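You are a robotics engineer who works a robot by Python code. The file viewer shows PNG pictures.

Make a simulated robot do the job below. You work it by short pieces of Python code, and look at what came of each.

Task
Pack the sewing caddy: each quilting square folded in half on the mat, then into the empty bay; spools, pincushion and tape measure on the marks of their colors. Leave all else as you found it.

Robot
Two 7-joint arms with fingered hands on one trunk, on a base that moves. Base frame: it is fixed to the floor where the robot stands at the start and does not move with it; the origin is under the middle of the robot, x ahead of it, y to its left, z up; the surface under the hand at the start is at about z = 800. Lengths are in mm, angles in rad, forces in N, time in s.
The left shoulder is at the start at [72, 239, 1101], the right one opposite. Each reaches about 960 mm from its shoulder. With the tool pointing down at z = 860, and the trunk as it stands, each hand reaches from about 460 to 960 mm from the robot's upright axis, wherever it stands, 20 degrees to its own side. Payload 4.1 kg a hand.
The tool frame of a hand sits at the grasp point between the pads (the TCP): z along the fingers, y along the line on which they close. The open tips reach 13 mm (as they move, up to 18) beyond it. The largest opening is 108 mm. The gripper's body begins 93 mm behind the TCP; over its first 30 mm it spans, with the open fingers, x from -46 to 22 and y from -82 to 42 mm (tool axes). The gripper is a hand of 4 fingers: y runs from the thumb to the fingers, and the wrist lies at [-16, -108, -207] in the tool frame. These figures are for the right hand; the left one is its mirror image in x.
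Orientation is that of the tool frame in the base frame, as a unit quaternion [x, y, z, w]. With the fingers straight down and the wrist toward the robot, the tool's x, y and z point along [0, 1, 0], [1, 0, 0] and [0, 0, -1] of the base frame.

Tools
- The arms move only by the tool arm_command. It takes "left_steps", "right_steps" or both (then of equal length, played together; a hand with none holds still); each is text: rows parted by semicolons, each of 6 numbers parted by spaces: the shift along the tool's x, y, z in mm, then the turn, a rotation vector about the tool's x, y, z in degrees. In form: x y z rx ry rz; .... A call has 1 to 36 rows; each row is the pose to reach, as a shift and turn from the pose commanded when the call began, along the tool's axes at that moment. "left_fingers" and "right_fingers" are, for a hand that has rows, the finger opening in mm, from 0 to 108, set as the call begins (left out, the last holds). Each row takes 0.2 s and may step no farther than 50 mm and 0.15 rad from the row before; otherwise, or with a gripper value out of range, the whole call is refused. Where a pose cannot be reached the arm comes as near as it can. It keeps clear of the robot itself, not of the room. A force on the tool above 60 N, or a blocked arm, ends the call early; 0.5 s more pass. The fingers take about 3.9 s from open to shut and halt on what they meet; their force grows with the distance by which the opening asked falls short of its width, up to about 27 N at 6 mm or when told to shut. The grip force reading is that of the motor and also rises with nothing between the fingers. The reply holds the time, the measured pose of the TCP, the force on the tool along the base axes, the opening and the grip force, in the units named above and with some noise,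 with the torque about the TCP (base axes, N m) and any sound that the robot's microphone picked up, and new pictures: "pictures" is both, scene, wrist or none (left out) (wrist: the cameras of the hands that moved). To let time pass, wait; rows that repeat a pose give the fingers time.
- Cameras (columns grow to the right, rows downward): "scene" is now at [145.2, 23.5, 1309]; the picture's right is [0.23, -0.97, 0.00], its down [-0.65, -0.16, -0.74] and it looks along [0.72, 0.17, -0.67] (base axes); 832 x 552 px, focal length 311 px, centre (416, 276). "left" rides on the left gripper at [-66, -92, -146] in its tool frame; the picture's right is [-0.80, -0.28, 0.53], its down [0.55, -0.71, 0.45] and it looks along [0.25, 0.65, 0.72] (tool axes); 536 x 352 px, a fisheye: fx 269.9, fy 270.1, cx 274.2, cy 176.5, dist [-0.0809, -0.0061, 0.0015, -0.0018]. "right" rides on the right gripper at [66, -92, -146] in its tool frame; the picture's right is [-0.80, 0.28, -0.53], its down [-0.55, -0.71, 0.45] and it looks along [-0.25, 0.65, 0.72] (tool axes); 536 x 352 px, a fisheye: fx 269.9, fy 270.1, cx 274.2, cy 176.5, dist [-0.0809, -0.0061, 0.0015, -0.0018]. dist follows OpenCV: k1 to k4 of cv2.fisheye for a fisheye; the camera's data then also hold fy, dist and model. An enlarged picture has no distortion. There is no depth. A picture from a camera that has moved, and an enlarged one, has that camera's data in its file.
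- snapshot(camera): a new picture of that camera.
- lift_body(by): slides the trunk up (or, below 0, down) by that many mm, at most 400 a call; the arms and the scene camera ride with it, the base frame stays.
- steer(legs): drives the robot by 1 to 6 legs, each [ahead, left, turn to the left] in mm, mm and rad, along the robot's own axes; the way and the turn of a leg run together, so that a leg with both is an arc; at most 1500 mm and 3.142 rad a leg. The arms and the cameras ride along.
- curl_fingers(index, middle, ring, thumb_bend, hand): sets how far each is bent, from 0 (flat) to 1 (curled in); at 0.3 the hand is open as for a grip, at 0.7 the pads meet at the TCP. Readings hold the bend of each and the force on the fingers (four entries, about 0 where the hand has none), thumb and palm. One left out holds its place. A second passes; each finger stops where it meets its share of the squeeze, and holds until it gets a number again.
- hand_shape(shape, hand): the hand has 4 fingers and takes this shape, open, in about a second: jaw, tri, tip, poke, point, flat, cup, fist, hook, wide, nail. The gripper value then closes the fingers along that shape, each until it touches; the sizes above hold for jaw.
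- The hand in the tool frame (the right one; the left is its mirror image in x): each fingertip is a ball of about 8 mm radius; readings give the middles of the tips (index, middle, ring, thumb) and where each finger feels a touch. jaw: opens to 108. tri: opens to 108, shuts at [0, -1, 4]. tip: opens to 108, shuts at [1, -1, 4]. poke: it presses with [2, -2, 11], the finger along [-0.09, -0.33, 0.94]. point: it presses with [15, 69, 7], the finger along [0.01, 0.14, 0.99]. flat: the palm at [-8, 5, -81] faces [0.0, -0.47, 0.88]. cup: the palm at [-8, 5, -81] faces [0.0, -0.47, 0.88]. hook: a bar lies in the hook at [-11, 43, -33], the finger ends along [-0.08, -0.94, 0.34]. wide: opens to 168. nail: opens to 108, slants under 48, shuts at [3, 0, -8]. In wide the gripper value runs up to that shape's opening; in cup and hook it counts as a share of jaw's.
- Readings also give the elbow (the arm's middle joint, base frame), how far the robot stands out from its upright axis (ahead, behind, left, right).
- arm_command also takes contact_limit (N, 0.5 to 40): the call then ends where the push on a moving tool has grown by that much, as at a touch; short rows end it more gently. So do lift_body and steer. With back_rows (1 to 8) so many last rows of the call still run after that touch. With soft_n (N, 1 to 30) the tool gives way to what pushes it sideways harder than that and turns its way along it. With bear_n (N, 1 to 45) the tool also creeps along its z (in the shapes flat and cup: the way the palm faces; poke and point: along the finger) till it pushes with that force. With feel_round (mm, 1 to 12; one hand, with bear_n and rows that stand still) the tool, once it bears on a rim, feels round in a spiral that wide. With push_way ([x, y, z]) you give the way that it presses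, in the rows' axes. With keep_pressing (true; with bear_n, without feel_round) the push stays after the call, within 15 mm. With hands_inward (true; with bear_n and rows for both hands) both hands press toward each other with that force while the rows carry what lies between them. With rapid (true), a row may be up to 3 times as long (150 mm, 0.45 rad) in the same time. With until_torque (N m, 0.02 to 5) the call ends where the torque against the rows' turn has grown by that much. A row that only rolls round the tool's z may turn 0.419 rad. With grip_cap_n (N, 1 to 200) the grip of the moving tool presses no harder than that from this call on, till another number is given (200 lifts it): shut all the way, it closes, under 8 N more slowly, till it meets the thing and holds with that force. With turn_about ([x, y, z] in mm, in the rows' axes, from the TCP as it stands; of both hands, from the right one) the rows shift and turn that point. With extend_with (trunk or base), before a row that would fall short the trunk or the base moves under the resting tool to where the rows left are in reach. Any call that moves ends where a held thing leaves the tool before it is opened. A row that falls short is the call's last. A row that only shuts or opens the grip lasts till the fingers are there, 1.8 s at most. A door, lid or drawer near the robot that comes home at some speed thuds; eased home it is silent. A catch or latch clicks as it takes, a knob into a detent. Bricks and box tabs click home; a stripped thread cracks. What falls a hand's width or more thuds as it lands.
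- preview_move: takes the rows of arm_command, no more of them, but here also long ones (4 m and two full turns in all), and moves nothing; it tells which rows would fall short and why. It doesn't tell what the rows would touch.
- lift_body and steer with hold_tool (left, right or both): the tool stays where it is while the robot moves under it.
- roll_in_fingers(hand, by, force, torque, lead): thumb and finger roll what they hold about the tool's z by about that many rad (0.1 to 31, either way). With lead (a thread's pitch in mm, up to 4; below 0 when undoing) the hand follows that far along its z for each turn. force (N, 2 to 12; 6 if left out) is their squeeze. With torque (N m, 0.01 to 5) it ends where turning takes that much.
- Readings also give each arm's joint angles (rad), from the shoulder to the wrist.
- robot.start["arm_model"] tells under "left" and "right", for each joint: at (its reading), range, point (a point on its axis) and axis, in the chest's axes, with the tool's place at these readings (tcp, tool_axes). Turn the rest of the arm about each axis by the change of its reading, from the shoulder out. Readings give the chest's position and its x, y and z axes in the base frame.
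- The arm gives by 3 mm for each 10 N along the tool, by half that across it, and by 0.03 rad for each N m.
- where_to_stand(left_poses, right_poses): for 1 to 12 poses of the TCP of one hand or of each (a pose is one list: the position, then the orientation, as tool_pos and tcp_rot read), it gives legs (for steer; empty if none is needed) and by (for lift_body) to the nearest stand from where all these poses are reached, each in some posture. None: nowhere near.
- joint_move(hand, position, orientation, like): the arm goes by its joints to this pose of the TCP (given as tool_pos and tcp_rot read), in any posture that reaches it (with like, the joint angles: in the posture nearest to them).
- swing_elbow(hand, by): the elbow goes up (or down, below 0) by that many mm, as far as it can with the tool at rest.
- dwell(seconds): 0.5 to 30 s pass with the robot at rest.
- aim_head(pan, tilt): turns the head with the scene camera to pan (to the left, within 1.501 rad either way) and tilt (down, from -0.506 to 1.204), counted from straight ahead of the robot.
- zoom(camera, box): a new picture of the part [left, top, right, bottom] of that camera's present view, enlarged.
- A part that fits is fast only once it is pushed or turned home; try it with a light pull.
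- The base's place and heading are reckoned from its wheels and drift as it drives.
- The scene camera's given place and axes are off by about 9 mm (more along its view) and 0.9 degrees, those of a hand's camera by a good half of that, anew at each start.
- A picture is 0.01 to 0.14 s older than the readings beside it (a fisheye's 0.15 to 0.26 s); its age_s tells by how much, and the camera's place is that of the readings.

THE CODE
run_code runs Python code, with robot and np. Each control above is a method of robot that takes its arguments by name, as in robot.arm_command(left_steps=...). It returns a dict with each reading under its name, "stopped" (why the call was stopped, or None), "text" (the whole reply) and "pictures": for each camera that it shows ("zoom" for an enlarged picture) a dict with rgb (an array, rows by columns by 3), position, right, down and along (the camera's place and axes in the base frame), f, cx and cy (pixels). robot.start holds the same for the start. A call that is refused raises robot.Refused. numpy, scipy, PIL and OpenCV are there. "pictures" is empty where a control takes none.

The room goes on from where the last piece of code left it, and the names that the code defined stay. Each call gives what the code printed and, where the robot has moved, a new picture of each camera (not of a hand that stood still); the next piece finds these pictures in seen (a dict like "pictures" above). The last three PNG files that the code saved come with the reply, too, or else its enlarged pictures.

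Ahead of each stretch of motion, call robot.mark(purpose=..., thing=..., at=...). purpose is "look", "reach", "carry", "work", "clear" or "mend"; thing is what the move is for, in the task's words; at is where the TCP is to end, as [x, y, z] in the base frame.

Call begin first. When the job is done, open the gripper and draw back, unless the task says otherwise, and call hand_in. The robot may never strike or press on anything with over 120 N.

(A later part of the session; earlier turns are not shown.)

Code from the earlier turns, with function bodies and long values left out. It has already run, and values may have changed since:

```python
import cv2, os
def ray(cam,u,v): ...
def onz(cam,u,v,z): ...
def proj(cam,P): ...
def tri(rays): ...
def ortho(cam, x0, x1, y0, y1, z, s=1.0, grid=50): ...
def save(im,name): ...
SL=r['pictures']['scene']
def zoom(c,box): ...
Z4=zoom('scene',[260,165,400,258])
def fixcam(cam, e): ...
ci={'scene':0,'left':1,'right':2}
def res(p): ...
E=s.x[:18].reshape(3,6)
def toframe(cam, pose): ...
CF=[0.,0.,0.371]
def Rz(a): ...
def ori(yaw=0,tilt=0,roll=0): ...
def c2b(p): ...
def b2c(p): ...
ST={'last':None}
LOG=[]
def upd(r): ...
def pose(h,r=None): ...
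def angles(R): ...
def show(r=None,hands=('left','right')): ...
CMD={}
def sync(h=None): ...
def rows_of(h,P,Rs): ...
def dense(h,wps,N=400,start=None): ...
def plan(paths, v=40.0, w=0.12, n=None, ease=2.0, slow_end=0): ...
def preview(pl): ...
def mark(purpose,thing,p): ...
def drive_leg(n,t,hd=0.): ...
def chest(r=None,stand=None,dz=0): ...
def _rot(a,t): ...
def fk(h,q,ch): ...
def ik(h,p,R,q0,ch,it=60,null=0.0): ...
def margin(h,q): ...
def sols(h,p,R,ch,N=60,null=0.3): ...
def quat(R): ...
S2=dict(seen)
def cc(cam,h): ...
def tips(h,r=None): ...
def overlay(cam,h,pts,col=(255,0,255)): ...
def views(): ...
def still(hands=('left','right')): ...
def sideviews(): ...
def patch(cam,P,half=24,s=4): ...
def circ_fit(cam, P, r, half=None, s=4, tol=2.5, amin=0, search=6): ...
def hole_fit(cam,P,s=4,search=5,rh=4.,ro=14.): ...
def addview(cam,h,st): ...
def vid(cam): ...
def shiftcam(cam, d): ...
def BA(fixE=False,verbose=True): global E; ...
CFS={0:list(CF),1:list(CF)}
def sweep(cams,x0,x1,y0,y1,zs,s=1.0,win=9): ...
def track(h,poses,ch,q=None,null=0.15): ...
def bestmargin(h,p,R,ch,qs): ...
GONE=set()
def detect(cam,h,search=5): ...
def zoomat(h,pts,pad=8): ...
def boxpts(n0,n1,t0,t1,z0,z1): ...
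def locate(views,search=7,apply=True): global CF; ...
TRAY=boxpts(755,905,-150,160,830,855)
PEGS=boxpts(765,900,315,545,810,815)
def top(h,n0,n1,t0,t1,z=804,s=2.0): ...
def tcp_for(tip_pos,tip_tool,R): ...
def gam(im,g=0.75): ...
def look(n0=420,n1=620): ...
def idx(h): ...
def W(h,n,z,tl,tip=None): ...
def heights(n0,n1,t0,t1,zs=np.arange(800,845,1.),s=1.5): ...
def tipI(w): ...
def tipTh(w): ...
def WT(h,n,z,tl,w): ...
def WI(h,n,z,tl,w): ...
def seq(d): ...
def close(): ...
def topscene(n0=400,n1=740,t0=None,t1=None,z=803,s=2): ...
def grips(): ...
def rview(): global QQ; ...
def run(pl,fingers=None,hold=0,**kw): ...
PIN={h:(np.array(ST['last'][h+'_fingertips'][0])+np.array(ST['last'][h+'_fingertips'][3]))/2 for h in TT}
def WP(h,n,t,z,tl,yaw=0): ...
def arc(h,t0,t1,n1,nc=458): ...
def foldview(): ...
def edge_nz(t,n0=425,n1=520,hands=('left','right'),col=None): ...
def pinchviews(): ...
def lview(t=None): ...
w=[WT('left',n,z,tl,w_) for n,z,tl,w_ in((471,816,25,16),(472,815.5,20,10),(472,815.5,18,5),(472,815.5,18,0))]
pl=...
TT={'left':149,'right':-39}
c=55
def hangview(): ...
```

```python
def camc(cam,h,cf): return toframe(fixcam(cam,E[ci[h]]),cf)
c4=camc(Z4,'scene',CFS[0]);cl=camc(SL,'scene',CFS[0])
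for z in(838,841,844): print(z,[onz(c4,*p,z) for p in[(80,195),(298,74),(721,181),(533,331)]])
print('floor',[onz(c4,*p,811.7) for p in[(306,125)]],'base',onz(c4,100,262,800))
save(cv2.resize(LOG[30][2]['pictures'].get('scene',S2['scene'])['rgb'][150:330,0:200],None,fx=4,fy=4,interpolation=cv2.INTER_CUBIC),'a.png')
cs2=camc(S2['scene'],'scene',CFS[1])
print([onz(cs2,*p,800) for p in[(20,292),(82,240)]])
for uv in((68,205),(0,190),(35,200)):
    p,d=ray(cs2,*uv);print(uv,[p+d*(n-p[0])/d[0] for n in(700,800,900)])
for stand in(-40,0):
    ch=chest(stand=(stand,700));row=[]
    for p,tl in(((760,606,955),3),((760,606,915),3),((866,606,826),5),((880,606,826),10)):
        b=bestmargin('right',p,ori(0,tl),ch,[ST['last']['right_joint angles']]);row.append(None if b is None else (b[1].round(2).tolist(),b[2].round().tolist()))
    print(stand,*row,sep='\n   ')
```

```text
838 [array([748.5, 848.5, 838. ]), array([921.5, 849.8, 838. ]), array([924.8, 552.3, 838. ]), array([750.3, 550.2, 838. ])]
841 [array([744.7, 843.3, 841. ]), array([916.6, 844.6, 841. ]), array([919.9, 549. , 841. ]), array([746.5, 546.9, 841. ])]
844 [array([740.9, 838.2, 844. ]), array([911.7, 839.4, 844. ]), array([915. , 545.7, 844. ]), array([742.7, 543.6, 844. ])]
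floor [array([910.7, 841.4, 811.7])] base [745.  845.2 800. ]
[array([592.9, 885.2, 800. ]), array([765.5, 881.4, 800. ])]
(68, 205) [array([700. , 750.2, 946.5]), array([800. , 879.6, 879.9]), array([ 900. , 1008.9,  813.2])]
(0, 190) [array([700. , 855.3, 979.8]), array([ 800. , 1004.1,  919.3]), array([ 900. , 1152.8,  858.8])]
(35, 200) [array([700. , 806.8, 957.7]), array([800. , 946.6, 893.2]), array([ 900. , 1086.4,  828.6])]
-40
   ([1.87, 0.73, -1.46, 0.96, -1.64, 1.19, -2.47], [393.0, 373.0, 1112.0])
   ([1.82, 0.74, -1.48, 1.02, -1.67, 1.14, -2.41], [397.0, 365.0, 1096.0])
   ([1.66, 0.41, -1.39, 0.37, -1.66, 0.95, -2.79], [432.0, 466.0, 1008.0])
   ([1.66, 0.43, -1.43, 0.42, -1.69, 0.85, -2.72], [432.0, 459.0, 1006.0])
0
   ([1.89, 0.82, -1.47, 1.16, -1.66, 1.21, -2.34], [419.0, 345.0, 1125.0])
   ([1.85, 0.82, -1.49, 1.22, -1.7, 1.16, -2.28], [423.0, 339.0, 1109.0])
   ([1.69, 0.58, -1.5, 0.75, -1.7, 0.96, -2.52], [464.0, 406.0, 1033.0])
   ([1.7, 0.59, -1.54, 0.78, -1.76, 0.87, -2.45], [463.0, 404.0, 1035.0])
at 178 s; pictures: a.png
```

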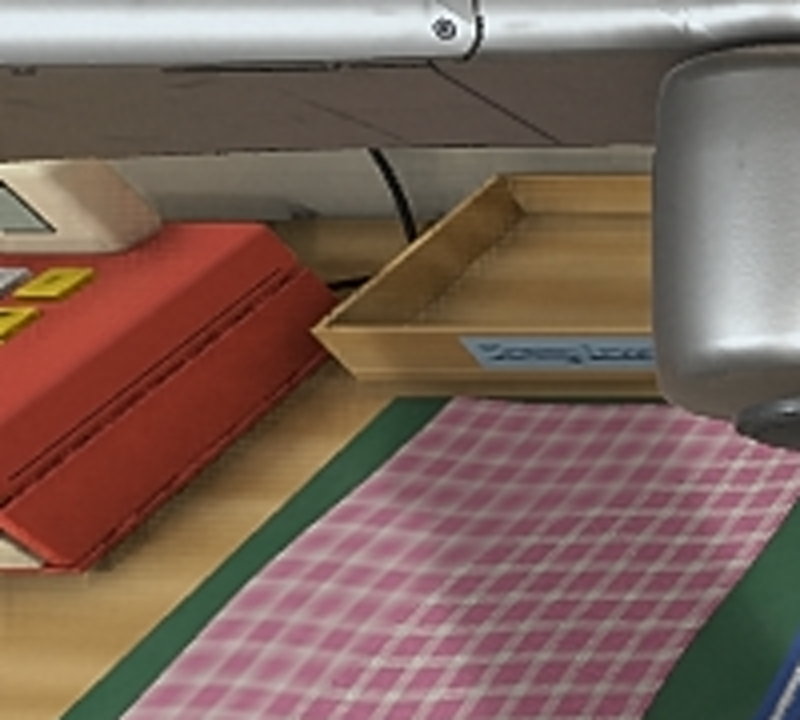

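```python
import inspect
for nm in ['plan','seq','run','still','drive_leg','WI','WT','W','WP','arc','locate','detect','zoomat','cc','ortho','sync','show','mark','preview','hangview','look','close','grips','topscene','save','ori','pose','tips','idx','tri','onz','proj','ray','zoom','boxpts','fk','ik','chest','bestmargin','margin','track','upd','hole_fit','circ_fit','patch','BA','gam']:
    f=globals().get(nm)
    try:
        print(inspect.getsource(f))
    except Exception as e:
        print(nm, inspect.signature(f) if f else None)
show()
print(CF, TT, PIN, GONE if 'GONE' in globals() else None)
print(ST['last']['text'])
```

```text
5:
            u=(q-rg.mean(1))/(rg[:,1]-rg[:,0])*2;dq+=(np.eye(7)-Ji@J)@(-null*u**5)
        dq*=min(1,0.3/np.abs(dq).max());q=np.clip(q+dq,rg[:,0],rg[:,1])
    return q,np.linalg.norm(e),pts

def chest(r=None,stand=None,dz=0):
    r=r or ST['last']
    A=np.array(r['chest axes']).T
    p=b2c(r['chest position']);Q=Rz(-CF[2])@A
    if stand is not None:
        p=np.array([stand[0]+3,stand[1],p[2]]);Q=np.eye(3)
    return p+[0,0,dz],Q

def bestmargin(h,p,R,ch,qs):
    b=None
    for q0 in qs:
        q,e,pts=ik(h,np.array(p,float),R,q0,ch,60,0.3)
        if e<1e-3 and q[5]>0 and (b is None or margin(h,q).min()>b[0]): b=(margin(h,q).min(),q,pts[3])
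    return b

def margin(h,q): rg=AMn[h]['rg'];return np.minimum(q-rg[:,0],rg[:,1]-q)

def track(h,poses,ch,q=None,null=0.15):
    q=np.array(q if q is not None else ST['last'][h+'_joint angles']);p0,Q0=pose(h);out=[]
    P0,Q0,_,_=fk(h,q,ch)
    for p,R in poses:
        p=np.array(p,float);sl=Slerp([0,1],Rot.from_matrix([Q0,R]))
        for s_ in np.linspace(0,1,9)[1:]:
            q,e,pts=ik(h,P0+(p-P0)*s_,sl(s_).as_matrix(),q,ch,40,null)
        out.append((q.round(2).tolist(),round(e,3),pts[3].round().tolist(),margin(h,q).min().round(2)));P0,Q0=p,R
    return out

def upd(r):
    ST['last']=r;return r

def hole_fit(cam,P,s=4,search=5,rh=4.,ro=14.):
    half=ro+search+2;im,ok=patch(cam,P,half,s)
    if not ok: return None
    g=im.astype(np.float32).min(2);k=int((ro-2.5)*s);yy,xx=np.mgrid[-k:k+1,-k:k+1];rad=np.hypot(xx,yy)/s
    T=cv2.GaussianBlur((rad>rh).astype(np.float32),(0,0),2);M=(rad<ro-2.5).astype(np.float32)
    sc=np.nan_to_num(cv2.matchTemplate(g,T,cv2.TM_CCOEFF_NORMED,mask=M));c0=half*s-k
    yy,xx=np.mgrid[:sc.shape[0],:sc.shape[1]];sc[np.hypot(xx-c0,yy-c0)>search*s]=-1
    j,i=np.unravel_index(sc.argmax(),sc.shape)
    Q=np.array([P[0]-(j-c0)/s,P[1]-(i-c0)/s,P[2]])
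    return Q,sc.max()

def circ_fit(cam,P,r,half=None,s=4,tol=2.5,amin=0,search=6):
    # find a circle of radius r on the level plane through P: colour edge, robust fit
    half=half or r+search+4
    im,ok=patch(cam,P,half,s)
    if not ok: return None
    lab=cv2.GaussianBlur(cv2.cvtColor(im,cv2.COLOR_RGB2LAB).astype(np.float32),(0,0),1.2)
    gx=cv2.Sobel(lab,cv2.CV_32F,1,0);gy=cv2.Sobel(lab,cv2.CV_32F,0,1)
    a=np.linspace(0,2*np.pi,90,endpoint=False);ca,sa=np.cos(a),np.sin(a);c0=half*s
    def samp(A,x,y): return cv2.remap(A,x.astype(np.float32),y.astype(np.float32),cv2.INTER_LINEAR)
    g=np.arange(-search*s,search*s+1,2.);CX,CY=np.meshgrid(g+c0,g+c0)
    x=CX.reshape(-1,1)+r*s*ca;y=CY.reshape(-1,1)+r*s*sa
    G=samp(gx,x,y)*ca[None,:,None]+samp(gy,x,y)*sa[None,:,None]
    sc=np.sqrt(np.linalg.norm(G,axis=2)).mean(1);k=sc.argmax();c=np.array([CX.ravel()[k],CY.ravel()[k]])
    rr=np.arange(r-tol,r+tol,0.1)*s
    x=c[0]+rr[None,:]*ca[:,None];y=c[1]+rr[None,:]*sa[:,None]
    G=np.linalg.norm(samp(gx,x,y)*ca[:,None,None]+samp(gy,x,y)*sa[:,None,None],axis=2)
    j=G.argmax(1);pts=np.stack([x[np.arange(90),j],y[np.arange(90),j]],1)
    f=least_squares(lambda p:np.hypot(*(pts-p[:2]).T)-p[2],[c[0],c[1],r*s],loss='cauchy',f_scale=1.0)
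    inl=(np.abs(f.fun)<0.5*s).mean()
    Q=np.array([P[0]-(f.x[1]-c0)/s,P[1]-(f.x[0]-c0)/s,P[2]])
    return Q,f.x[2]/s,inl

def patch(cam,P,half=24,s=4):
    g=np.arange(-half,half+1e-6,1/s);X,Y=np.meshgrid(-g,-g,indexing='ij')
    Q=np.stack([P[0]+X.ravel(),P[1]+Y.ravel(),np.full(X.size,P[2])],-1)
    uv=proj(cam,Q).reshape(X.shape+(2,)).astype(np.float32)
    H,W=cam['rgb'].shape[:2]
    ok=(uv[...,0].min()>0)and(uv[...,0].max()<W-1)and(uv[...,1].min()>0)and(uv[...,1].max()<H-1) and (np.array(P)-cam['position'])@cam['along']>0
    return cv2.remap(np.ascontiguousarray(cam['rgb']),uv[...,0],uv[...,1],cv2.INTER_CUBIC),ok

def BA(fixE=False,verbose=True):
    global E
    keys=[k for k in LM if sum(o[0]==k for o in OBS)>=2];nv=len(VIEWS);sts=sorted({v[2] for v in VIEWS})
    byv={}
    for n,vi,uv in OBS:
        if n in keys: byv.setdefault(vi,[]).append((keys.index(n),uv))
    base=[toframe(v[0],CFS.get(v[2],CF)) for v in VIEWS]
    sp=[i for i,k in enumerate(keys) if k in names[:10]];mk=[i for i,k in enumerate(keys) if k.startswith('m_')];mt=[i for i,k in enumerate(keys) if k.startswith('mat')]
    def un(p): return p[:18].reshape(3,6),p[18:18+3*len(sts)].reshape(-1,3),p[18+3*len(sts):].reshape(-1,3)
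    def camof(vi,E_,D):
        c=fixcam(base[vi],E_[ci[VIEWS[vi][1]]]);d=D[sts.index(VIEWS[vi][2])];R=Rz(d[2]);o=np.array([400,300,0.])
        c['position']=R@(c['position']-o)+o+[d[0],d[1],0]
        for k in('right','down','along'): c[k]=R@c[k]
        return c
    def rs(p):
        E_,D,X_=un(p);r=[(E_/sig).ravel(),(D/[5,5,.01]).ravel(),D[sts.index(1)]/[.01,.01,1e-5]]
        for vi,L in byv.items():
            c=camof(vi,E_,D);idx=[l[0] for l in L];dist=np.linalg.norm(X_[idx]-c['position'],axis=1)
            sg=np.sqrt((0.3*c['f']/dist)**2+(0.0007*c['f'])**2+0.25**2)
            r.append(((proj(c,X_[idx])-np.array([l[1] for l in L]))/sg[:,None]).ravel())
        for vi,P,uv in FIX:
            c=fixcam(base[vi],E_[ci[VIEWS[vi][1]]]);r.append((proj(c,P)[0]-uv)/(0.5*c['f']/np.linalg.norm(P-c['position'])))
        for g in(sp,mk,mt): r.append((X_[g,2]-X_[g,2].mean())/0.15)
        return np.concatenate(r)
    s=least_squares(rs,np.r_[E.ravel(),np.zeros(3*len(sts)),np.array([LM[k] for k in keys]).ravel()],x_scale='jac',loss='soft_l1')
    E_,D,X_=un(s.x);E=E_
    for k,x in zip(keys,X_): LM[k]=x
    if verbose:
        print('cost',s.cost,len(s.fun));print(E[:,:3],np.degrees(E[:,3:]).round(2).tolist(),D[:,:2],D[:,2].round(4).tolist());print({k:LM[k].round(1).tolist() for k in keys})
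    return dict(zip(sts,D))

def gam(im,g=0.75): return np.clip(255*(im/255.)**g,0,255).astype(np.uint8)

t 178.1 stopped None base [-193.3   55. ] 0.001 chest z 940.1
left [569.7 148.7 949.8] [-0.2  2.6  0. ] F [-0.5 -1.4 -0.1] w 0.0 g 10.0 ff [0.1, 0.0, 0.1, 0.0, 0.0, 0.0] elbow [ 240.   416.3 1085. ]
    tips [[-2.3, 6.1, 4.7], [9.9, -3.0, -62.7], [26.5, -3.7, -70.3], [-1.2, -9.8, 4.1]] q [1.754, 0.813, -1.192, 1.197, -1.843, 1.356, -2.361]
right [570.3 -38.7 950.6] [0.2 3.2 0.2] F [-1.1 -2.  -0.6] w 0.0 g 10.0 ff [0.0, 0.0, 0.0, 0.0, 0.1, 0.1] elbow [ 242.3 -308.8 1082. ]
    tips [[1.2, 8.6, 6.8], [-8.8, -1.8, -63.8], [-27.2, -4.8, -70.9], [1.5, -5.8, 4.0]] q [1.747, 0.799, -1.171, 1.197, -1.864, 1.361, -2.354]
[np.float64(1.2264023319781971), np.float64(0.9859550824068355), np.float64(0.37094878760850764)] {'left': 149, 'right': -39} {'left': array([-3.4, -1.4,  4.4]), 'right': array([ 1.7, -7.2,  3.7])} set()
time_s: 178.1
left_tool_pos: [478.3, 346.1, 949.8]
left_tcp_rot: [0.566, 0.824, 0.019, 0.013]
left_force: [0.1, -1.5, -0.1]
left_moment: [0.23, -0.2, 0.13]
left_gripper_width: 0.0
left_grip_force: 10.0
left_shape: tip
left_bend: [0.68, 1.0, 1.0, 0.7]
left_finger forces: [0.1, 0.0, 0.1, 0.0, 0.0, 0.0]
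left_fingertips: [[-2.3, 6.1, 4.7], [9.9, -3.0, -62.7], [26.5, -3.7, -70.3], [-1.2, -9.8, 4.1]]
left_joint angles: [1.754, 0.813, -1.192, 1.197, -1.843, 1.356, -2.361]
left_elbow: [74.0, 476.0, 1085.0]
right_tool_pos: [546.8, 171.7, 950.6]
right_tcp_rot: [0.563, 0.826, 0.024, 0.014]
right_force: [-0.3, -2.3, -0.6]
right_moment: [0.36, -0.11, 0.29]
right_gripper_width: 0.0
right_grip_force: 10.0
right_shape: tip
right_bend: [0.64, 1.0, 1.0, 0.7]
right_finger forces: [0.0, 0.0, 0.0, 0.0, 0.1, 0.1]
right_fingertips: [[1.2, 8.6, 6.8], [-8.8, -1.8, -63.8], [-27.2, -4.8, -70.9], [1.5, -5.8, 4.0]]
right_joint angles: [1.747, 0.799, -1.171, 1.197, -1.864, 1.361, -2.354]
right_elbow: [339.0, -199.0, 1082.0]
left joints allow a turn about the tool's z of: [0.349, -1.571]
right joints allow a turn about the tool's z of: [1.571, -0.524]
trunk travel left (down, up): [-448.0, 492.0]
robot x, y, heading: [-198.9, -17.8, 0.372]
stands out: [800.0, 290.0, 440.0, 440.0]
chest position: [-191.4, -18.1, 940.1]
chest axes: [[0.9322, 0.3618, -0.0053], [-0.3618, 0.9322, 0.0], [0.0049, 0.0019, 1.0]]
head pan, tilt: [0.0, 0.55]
at 178 s; pictures: none, as the robot has not moved
```

```python
hangview()
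s=robot.snapshot(camera='scene')['pictures']['scene'];save(cv2.resize(s['rgb'],None,fx=1.6,fy=1.6,interpolation=cv2.INTER_CUBIC),'b.png')
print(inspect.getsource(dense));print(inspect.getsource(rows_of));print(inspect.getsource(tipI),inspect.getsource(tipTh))
```

```text
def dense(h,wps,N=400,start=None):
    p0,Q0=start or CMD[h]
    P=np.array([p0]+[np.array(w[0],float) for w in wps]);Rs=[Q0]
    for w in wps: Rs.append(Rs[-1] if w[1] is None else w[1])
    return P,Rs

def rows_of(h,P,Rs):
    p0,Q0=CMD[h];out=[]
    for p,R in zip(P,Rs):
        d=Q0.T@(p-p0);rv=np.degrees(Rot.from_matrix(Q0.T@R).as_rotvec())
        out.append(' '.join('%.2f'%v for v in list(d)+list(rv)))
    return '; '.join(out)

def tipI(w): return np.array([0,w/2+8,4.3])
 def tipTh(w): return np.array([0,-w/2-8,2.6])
at 178 s; pictures: c.png, a.png, b.png
```

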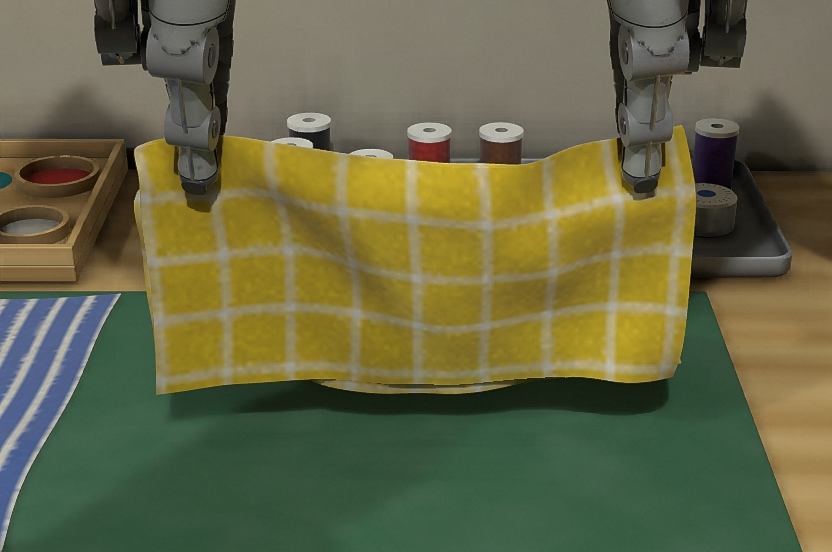

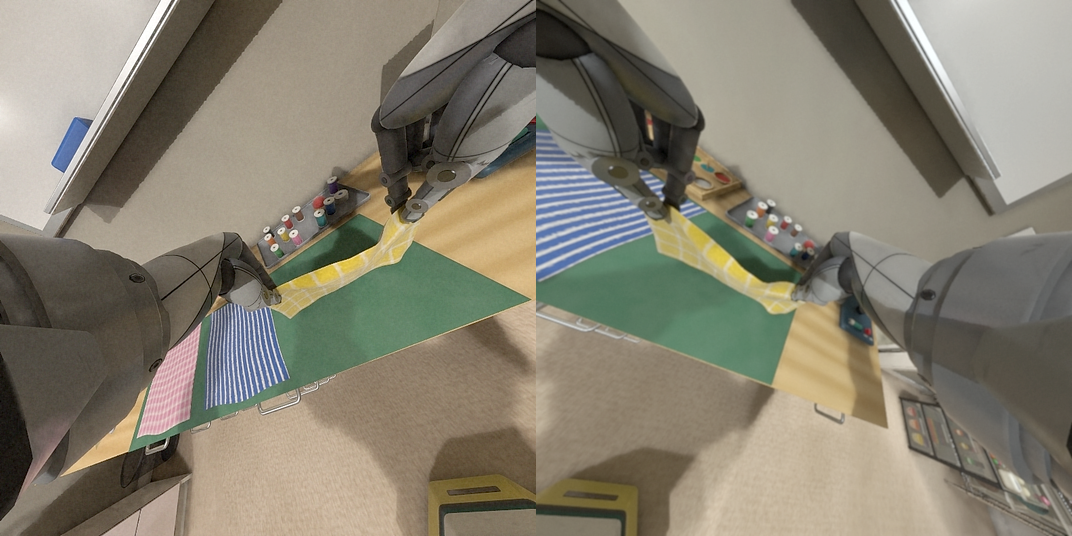

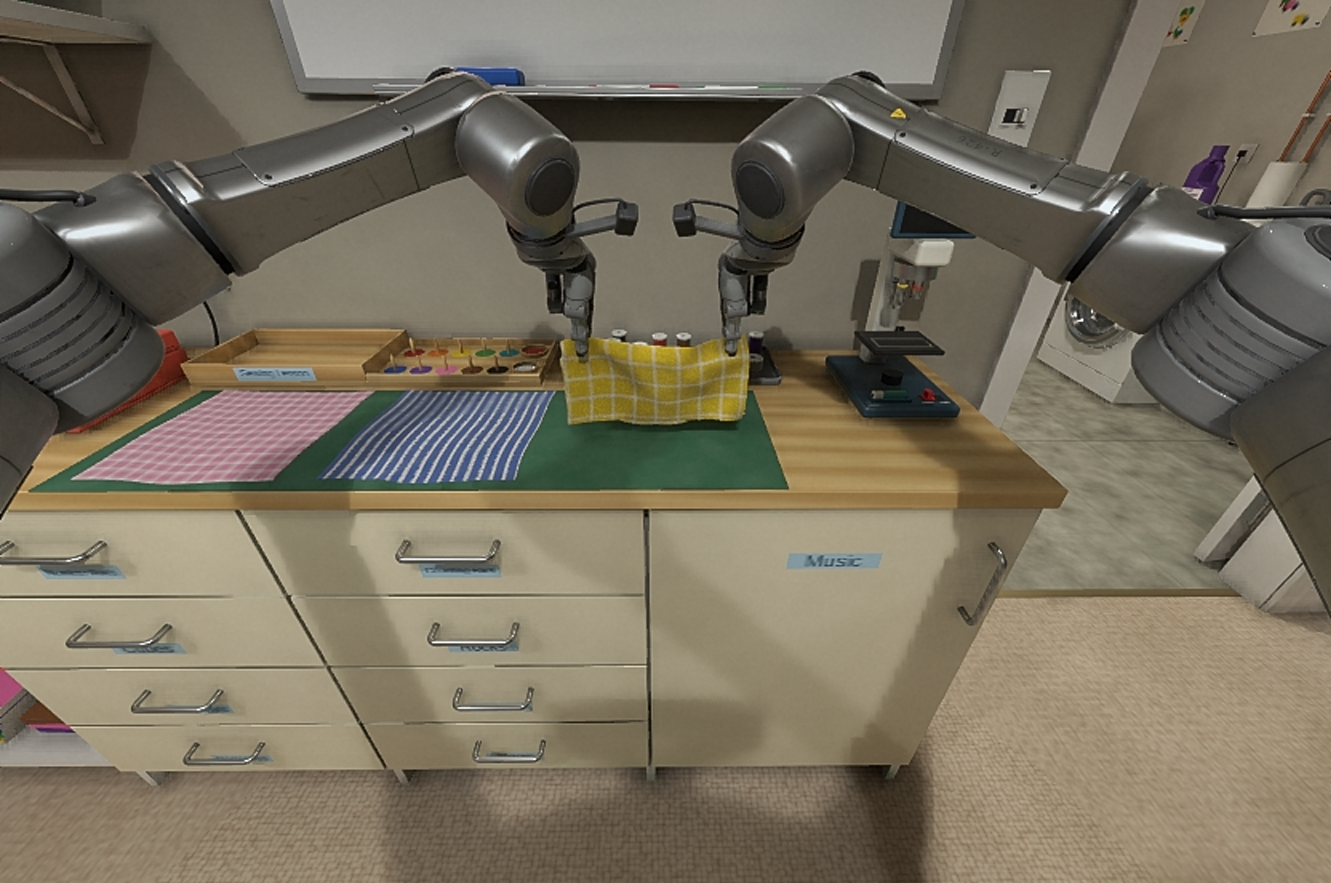

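```python
for sn in (-70,-50,-20):
    ch=chest(stand=(sn,693))
    for h,t in (('left',787),('right',599)):
        ps=[WP(h,n,t,z,tl) for n,z,tl in [(745,965,3),(775,960,3),(800,915,4),(845,875,6),(872,830,8),(872,900,8)]]
        o=track(h,ps,ch)
        print(sn,h,[(x[1],x[3],x[2]) for x in o]); print('   ',o[4][0])
```

```text
-70 left [(np.float64(0.0), np.float64(0.44), [365.0, 1003.0, 1116.0]), (np.float64(0.0), np.float64(0.32), [377.0, 972.0, 1101.0]), (np.float64(0.0), np.float64(0.3), [388.0, 960.0, 1072.0]), (np.float64(0.0), np.float64(0.03), [398.0, 887.0, 1027.0]), (np.float64(0.186), np.float64(0.0), [403.0, 884.0, 976.0]), (np.float64(0.334), np.float64(0.0), [399.0, 881.0, 1015.0])]
    [1.81, 0.34, -2.57, 0.33, -0.27, 0.7, -2.99]
-70 right [(np.float64(0.0), np.float64(0.43), [368.0, 389.0, 1113.0]), (np.float64(0.0), np.float64(0.3), [380.0, 422.0, 1097.0]), (np.float64(0.0), np.float64(0.26), [390.0, 436.0, 1068.0]), (np.float64(0.188), np.float64(0.0), [394.0, 534.0, 1017.0]), (np.float64(0.288), np.float64(0.0), [402.0, 503.0, 977.0]), (np.float64(0.429), np.float64(0.0), [398.0, 505.0, 1016.0])]
    [1.81, 0.33, -2.57, 0.33, -0.2, 0.7, -2.99]
-50 left [(np.float64(0.0), np.float64(0.52), [377.0, 1020.0, 1124.0]), (np.float64(0.0), np.float64(0.41), [390.0, 995.0, 1110.0]), (np.float64(0.0), np.float64(0.4), [401.0, 985.0, 1082.0]), (np.float64(0.0), np.float64(0.26), [416.0, 944.0, 1043.0]), (np.float64(0.0), np.float64(0.15), [422.0, 912.0, 1006.0]), (np.float64(0.08), np.float64(0.0), [414.0, 862.0, 1032.0])]
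    [1.67, 0.38, -1.44, 0.28, -1.59, 0.88, -2.85]
-50 right [(np.float64(0.0), np.float64(0.5), [381.0, 371.0, 1121.0]), (np.float64(0.0), np.float64(0.39), [392.0, 398.0, 1107.0]), (np.float64(0.0), np.float64(0.37), [404.0, 408.0, 1079.0]), (np.float64(0.0), np.float64(0.21), [418.0, 455.0, 1039.0]), (np.float64(0.0), np.float64(0.03), [421.0, 505.0, 998.0]), (np.float64(0.264), np.float64(0.0), [414.0, 536.0, 1011.0])]
    [1.68, 0.29, -1.41, 0.09, -1.55, 0.88, -2.97]
-20 left [(np.float64(0.0), np.float64(0.61), [395.0, 1041.0, 1134.0]), (np.float64(0.0), np.float64(0.53), [408.0, 1021.0, 1122.0]), (np.float64(0.0), np.float64(0.53), [420.0, 1014.0, 1096.0]), (np.float64(0.0), np.float64(0.44), [437.0, 985.0, 1062.0]), (np.float64(0.0), np.float64(0.4), [447.0, 968.0, 1030.0]), (np.float64(0.0), np.float64(0.3), [442.0, 954.0, 1059.0])]
    [1.7, 0.54, -1.52, 0.63, -1.66, 0.89, -2.6]
-20 right [(np.float64(0.0), np.float64(0.6), [399.0, 349.0, 1132.0]), (np.float64(0.0), np.float64(0.51), [411.0, 370.0, 1119.0]), (np.float64(0.0), np.float64(0.51), [423.0, 378.0, 1093.0]), (np.float64(0.0), np.float64(0.41), [440.0, 408.0, 1058.0]), (np.float64(0.0), np.float64(0.37), [449.0, 427.0, 1026.0]), (np.float64(0.0), np.float64(0.26), [444.0, 442.0, 1055.0])]
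    [1.69, 0.51, -1.51, 0.57, -1.65, 0.89, -2.63]
at 178 s; pictures: none, as the robot has not moved
```

```python
mark('carry','yellow quilting square',[730,787,950])
r=upd(robot.steer(legs=[drive_leg(-33,693)]));sync();show()
TT={'left':787,'right':599}
D=locate([(zoomat('scene',PEGS),'scene'),(zoomat('scene',TRAY),'scene')],apply=False)
hangview()
```

```text
t 182.3 stopped None base [-34.8 685.5] -0.002 chest z 940.1
left [723.7 783.  949.8] [-0.1  2.7 -0.1] F [-1.   1.5 -0.9] w 0.0 g 9.9 ff [0.0, 0.0, 0.0, 0.0, 0.1, 0.1] elbow [ 393.1 1049.9 1085.1]
    tips [[-2.3, 6.1, 4.7], [9.9, -3.0, -62.7], [26.5, -3.7, -70.3], [-1.2, -9.8, 4.1]] q [1.754, 0.813, -1.192, 1.197, -1.843, 1.356, -2.361]
right [725.  595.7 950.6] [0.4 3.2 0.2] F [-0.9  0.4 -1.3] w 0.0 g 10.1 ff [0.0, 0.0, 0.0, 0.0, 0.1, 0.0] elbow [ 397.6  325.  1082. ]
    tips [[1.2, 8.6, 6.8], [-8.8, -1.8, -63.8], [-27.2, -4.8, -70.9], [1.5, -5.8, 4.0]] q [1.747, 0.799, -1.171, 1.197, -1.864, 1.361, -2.354]
scene 10 [-2.4 -2.7]
scene 7 [-0.8 -3. ]
shift [-3.1 -3.5] 0.0033 rms 0.14
at 183 s; pictures: scene, right, left, c.png, a.png
```

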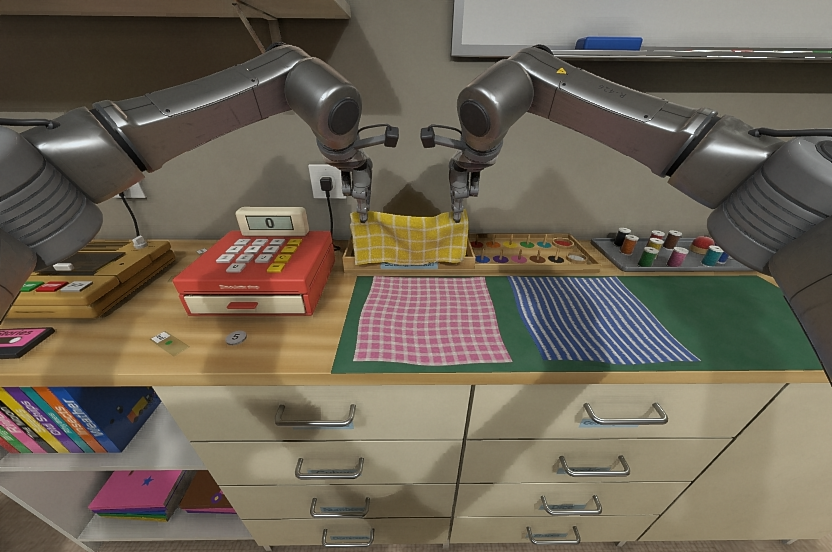

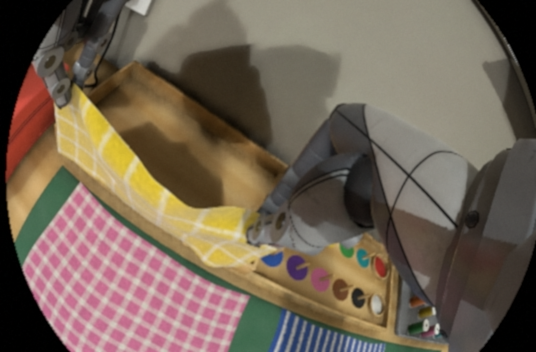

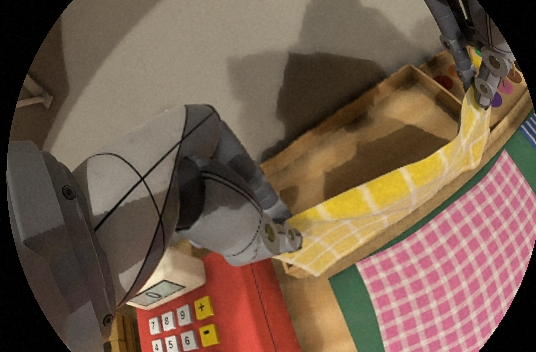

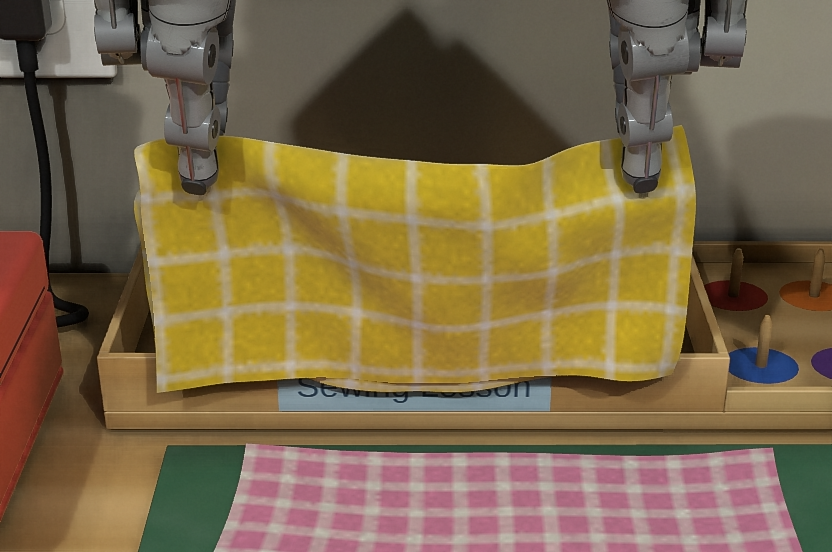

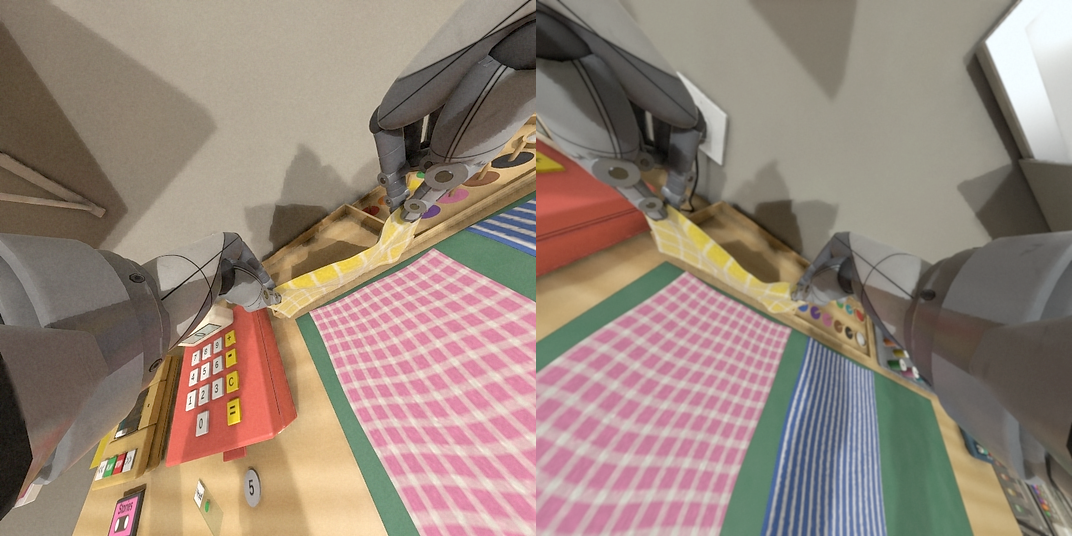

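```python
D=locate([(zoomat('scene',PEGS),'scene'),(zoomat('scene',TRAY),'scene'),(zoomat('right',PEGS),'right')]);show()
ims=[]
for h in('left','right'):
    cam=cc(zoomat(h,boxpts(720,935,530,870,835,845),2),h)
    im=ortho(cam,700,950,510,890,841,2)
    for (n,t) in [(745,843),(917,845),(920,549),(746,547)]:
        cv2.circle(im,(int((890-t)*2),int((950-n)*2)),3,(255,0,0),1)
    ims.append(gam(im))
save(np.vstack(ims),'a.png')
save(np.vstack([ortho(cc(zoomat('scene',boxpts(440,760,200,820,800,810),1),'scene'),440,760,200,820,803,2)]),'b.png')
```

```text
scene 10 [-2.4 -2.7]
scene 7 [-0.8 -3. ]
right 6 [-2.7 -3.1]
shift [-3.9 -3.9] 0.0045 rms 0.19
t 182.3 stopped None base [-30.9 692.2] -0.006 chest z 940.1
left [728.1 786.3 949.8] [-0.3  2.7 -0.1] F [-1.   1.5 -0.9] w 0.0 g 9.9 ff [0.0, 0.0, 0.0, 0.0, 0.1, 0.1] elbow [ 398.7 1054.7 1085.1]
    tips [[-2.3, 6.1, 4.7], [9.9, -3.0, -62.7], [26.5, -3.7, -70.3], [-1.2, -9.8, 4.1]] q [1.754, 0.813, -1.192, 1.197, -1.843, 1.356, -2.361]
right [728.6 599.  950.6] [0.2 3.2 0.2] F [-0.9  0.4 -1.3] w 0.0 g 10.1 ff [0.0, 0.0, 0.0, 0.0, 0.1, 0.0] elbow [ 399.9  329.8 1082. ]
    tips [[1.2, 8.6, 6.8], [-8.8, -1.8, -63.8], [-27.2, -4.8, -70.9], [1.5, -5.8, 4.0]] q [1.747, 0.799, -1.171, 1.197, -1.864, 1.361, -2.354]
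at 183 s; pictures: a.png, b.png
```

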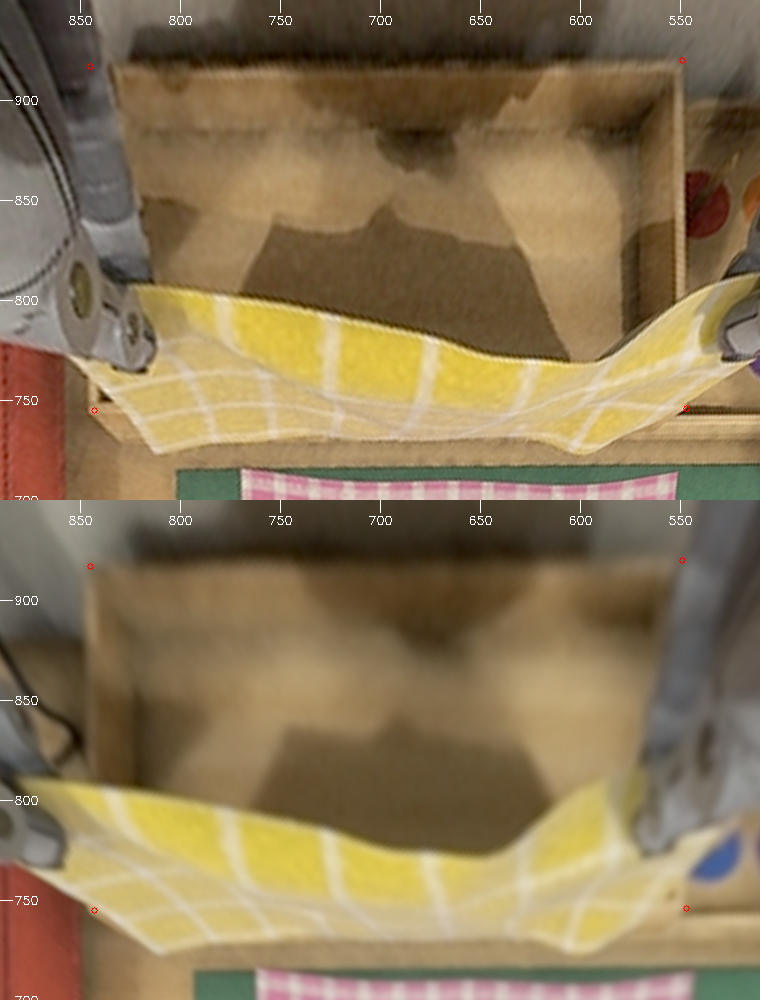

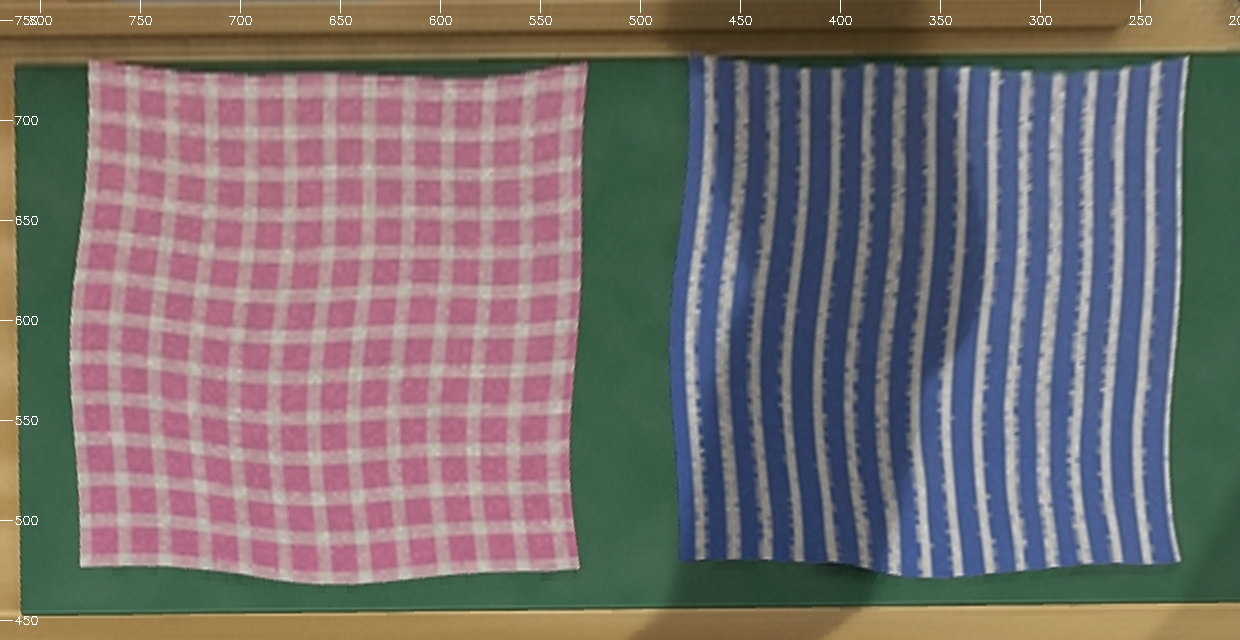

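```python
for h in TT: PIN[h]=np.array(ST['last'][h+'_fingertips'])[[0,3]].mean(0)
tp={'left':785,'right':600.5}
LAY=[(750,945,3),(778,935,4),(808,915,6),(840,882,9),(862,850,12),(870,829,14)]
pl=plan({h:[WP(h,n,tp[h],z,tl) for n,z,tl in LAY] for h in tp},v=18,slow_end=2)
print(preview(pl))
mark('carry','yellow quilting square',pl['left'][0][-1])
r=run(pl);show()
def bayview():
    a=zoomat('scene',boxpts(735,925,535,860,810,850),2);save(gam(a['rgb']),'c.png')
    ims=[]
    for h in('left','right'):
        cam=cc(robot.snapshot(camera=h)['pictures'][h],h);ims.append(gam(ortho(cam,720,940,520,870,815,2),.65))
    save(np.vstack(ims),'b.png')
    a=zoom('left',[270,30,536,330]);b=zoom('right',[10,30,290,330]);save(np.hstack([gam(a['rgb'],.65),gam(b['rgb'],.65)]),'a.png')
bayview()
```

```text
every row is in reach
left fingertips at the last pose, as now bent (base frame): [[532.0, 1047.0, 830.0], [504.0, 1048.0, 894.0], [495.0, 1063.0, 902.0], [518.0, 1042.0, 828.0]]
right fingertips at the last pose, as now bent (base frame): [[599.0, 874.0, 831.0], [577.0, 855.0, 896.0], [579.0, 837.0, 902.0], [585.0, 869.0, 829.0]]
t 186.1 stopped None base [-30.9 692.1] -0.006 chest z 940.2
left [871.1 786.8 834.1] [-0.2 14.   0.3] F [-0.9  1.6 -1.7] w 0.0 g 10.2 ff [0.0, 0.0, 0.0, 0.1, 0.0, 0.1] elbow [ 435.1  988.8 1007. ]
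    tips [[-2.3, 6.1, 4.7], [9.9, -3.0, -62.7], [26.5, -3.7, -70.3], [-1.2, -9.8, 4.1]] q [1.607, 0.581, -1.255, 0.77, -2.023, 0.92, -2.478]
right [867.6 598.9 834.7] [-0.1 14.2 -0.2] F [-2.   0.4  1.5] w 0.0 g 10.5 ff [0.0, 0.1, 0.1, 0.1, 0.1, 0.1] elbow [ 434.4  392.5 1007. ]
    tips [[1.2, 8.6, 6.8], [-8.8, -1.8, -63.8], [-27.2, -4.8, -70.9], [1.5, -5.8, 4.0]] q [1.606, 0.574, -1.239, 0.787, -2.051, 0.934, -2.456]
at 186 s; pictures: scene, right, left, c.png, b.png, a.png
```

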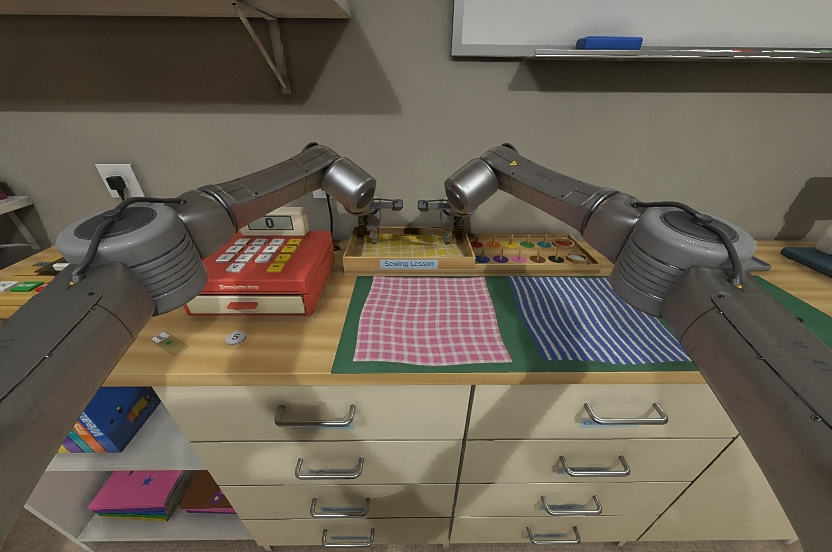

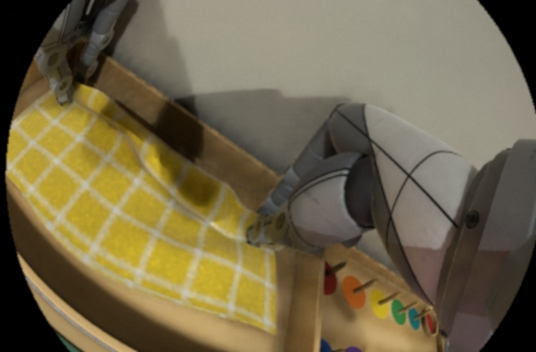

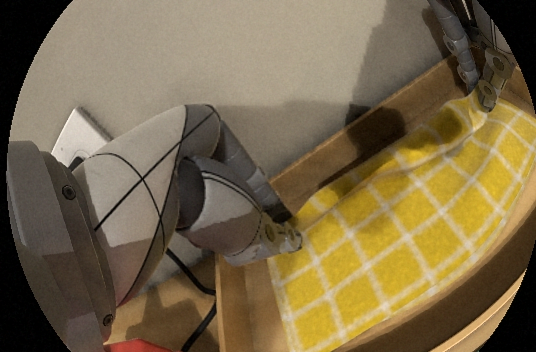

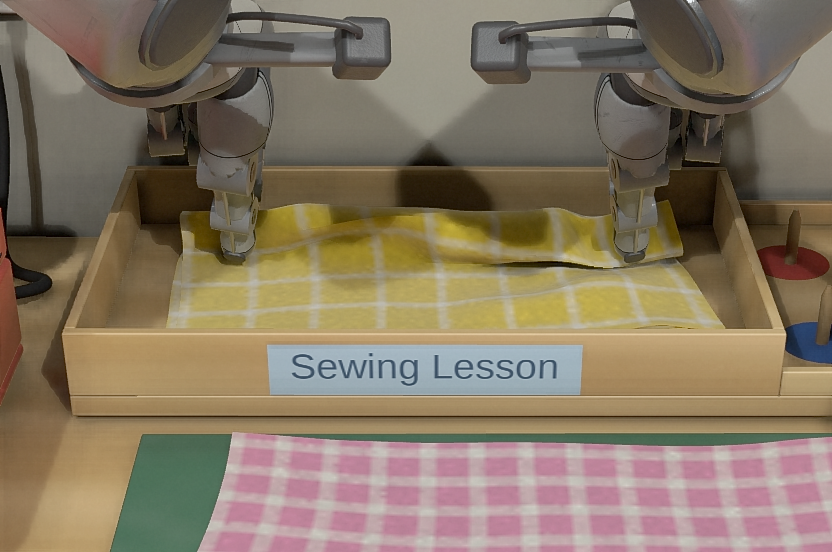

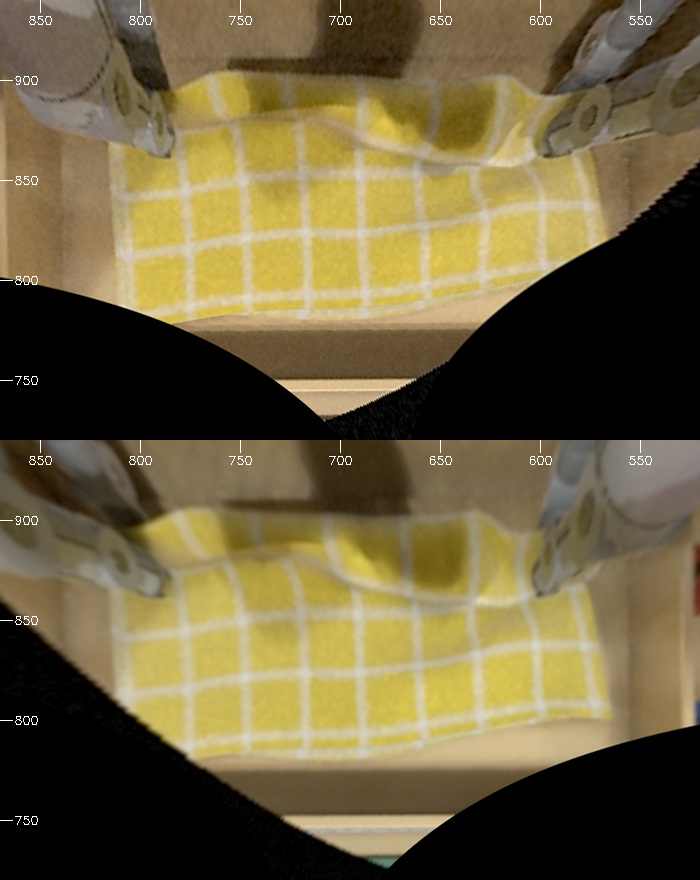

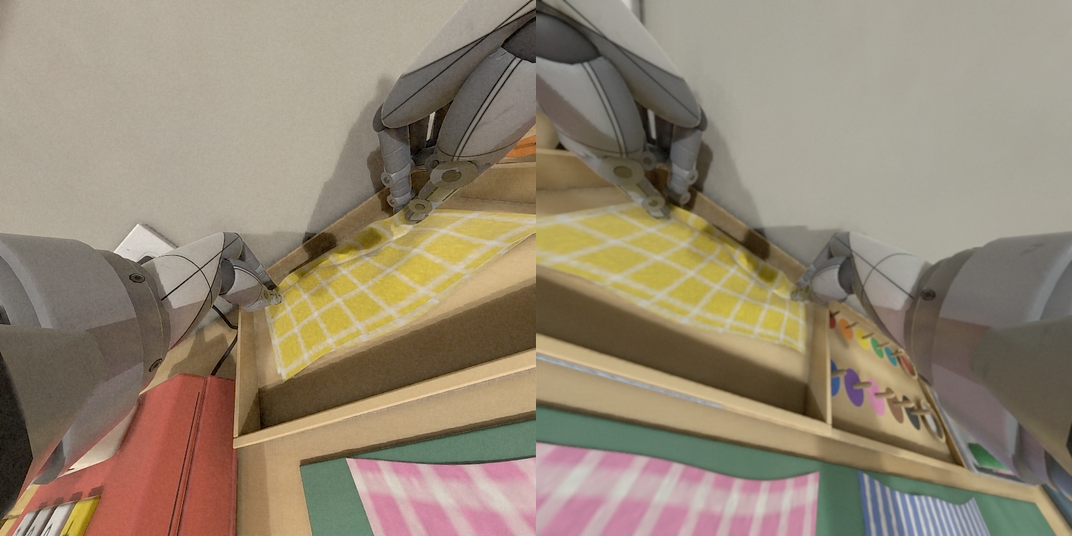

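```python
UP=[(852,868,11),(820,910,7),(788,934,4),(760,934,3)]
pl=plan({h:[WP(h,n,tp[h],z,tl) for n,z,tl in UP] for h in tp},v=18,slow_end=1)
mark('mend','yellow quilting square',pl['left'][0][-1])
r=run(pl);show();bayview()
```

```text
t 188.9 stopped None base [-30.9 692.1] -0.006 chest z 940.1
left [761.7 787.2 938.3] [-0.1  3.1  0.2] F [ 1.7  0.3 -2.6] w 0.0 g 10.4 ff [0.0, 0.0, 0.0, 0.0, 0.1, 0.0] elbow [ 408.1 1034.9 1078. ]
    tips [[-2.3, 6.1, 4.7], [9.9, -3.0, -62.7], [26.5, -3.7, -70.3], [-1.2, -9.8, 4.1]] q [1.749, 0.757, -1.218, 1.063, -1.845, 1.297, -2.429]
right [758.1 599.2 939.1] [0.1 2.9 0. ] F [ 0.4 -0.1 -0.7] w 0.0 g 10.3 ff [0.0, 0.0, 0.0, 0.0, 0.0, 0.0] elbow [ 408.2  348.  1076. ]
    tips [[1.2, 8.6, 6.8], [-8.8, -1.8, -63.8], [-27.2, -4.8, -70.9], [1.5, -5.8, 4.0]] q [1.745, 0.744, -1.197, 1.065, -1.855, 1.312, -2.426]
at 190 s; pictures: scene, right, left, c.png, b.png, a.png
```

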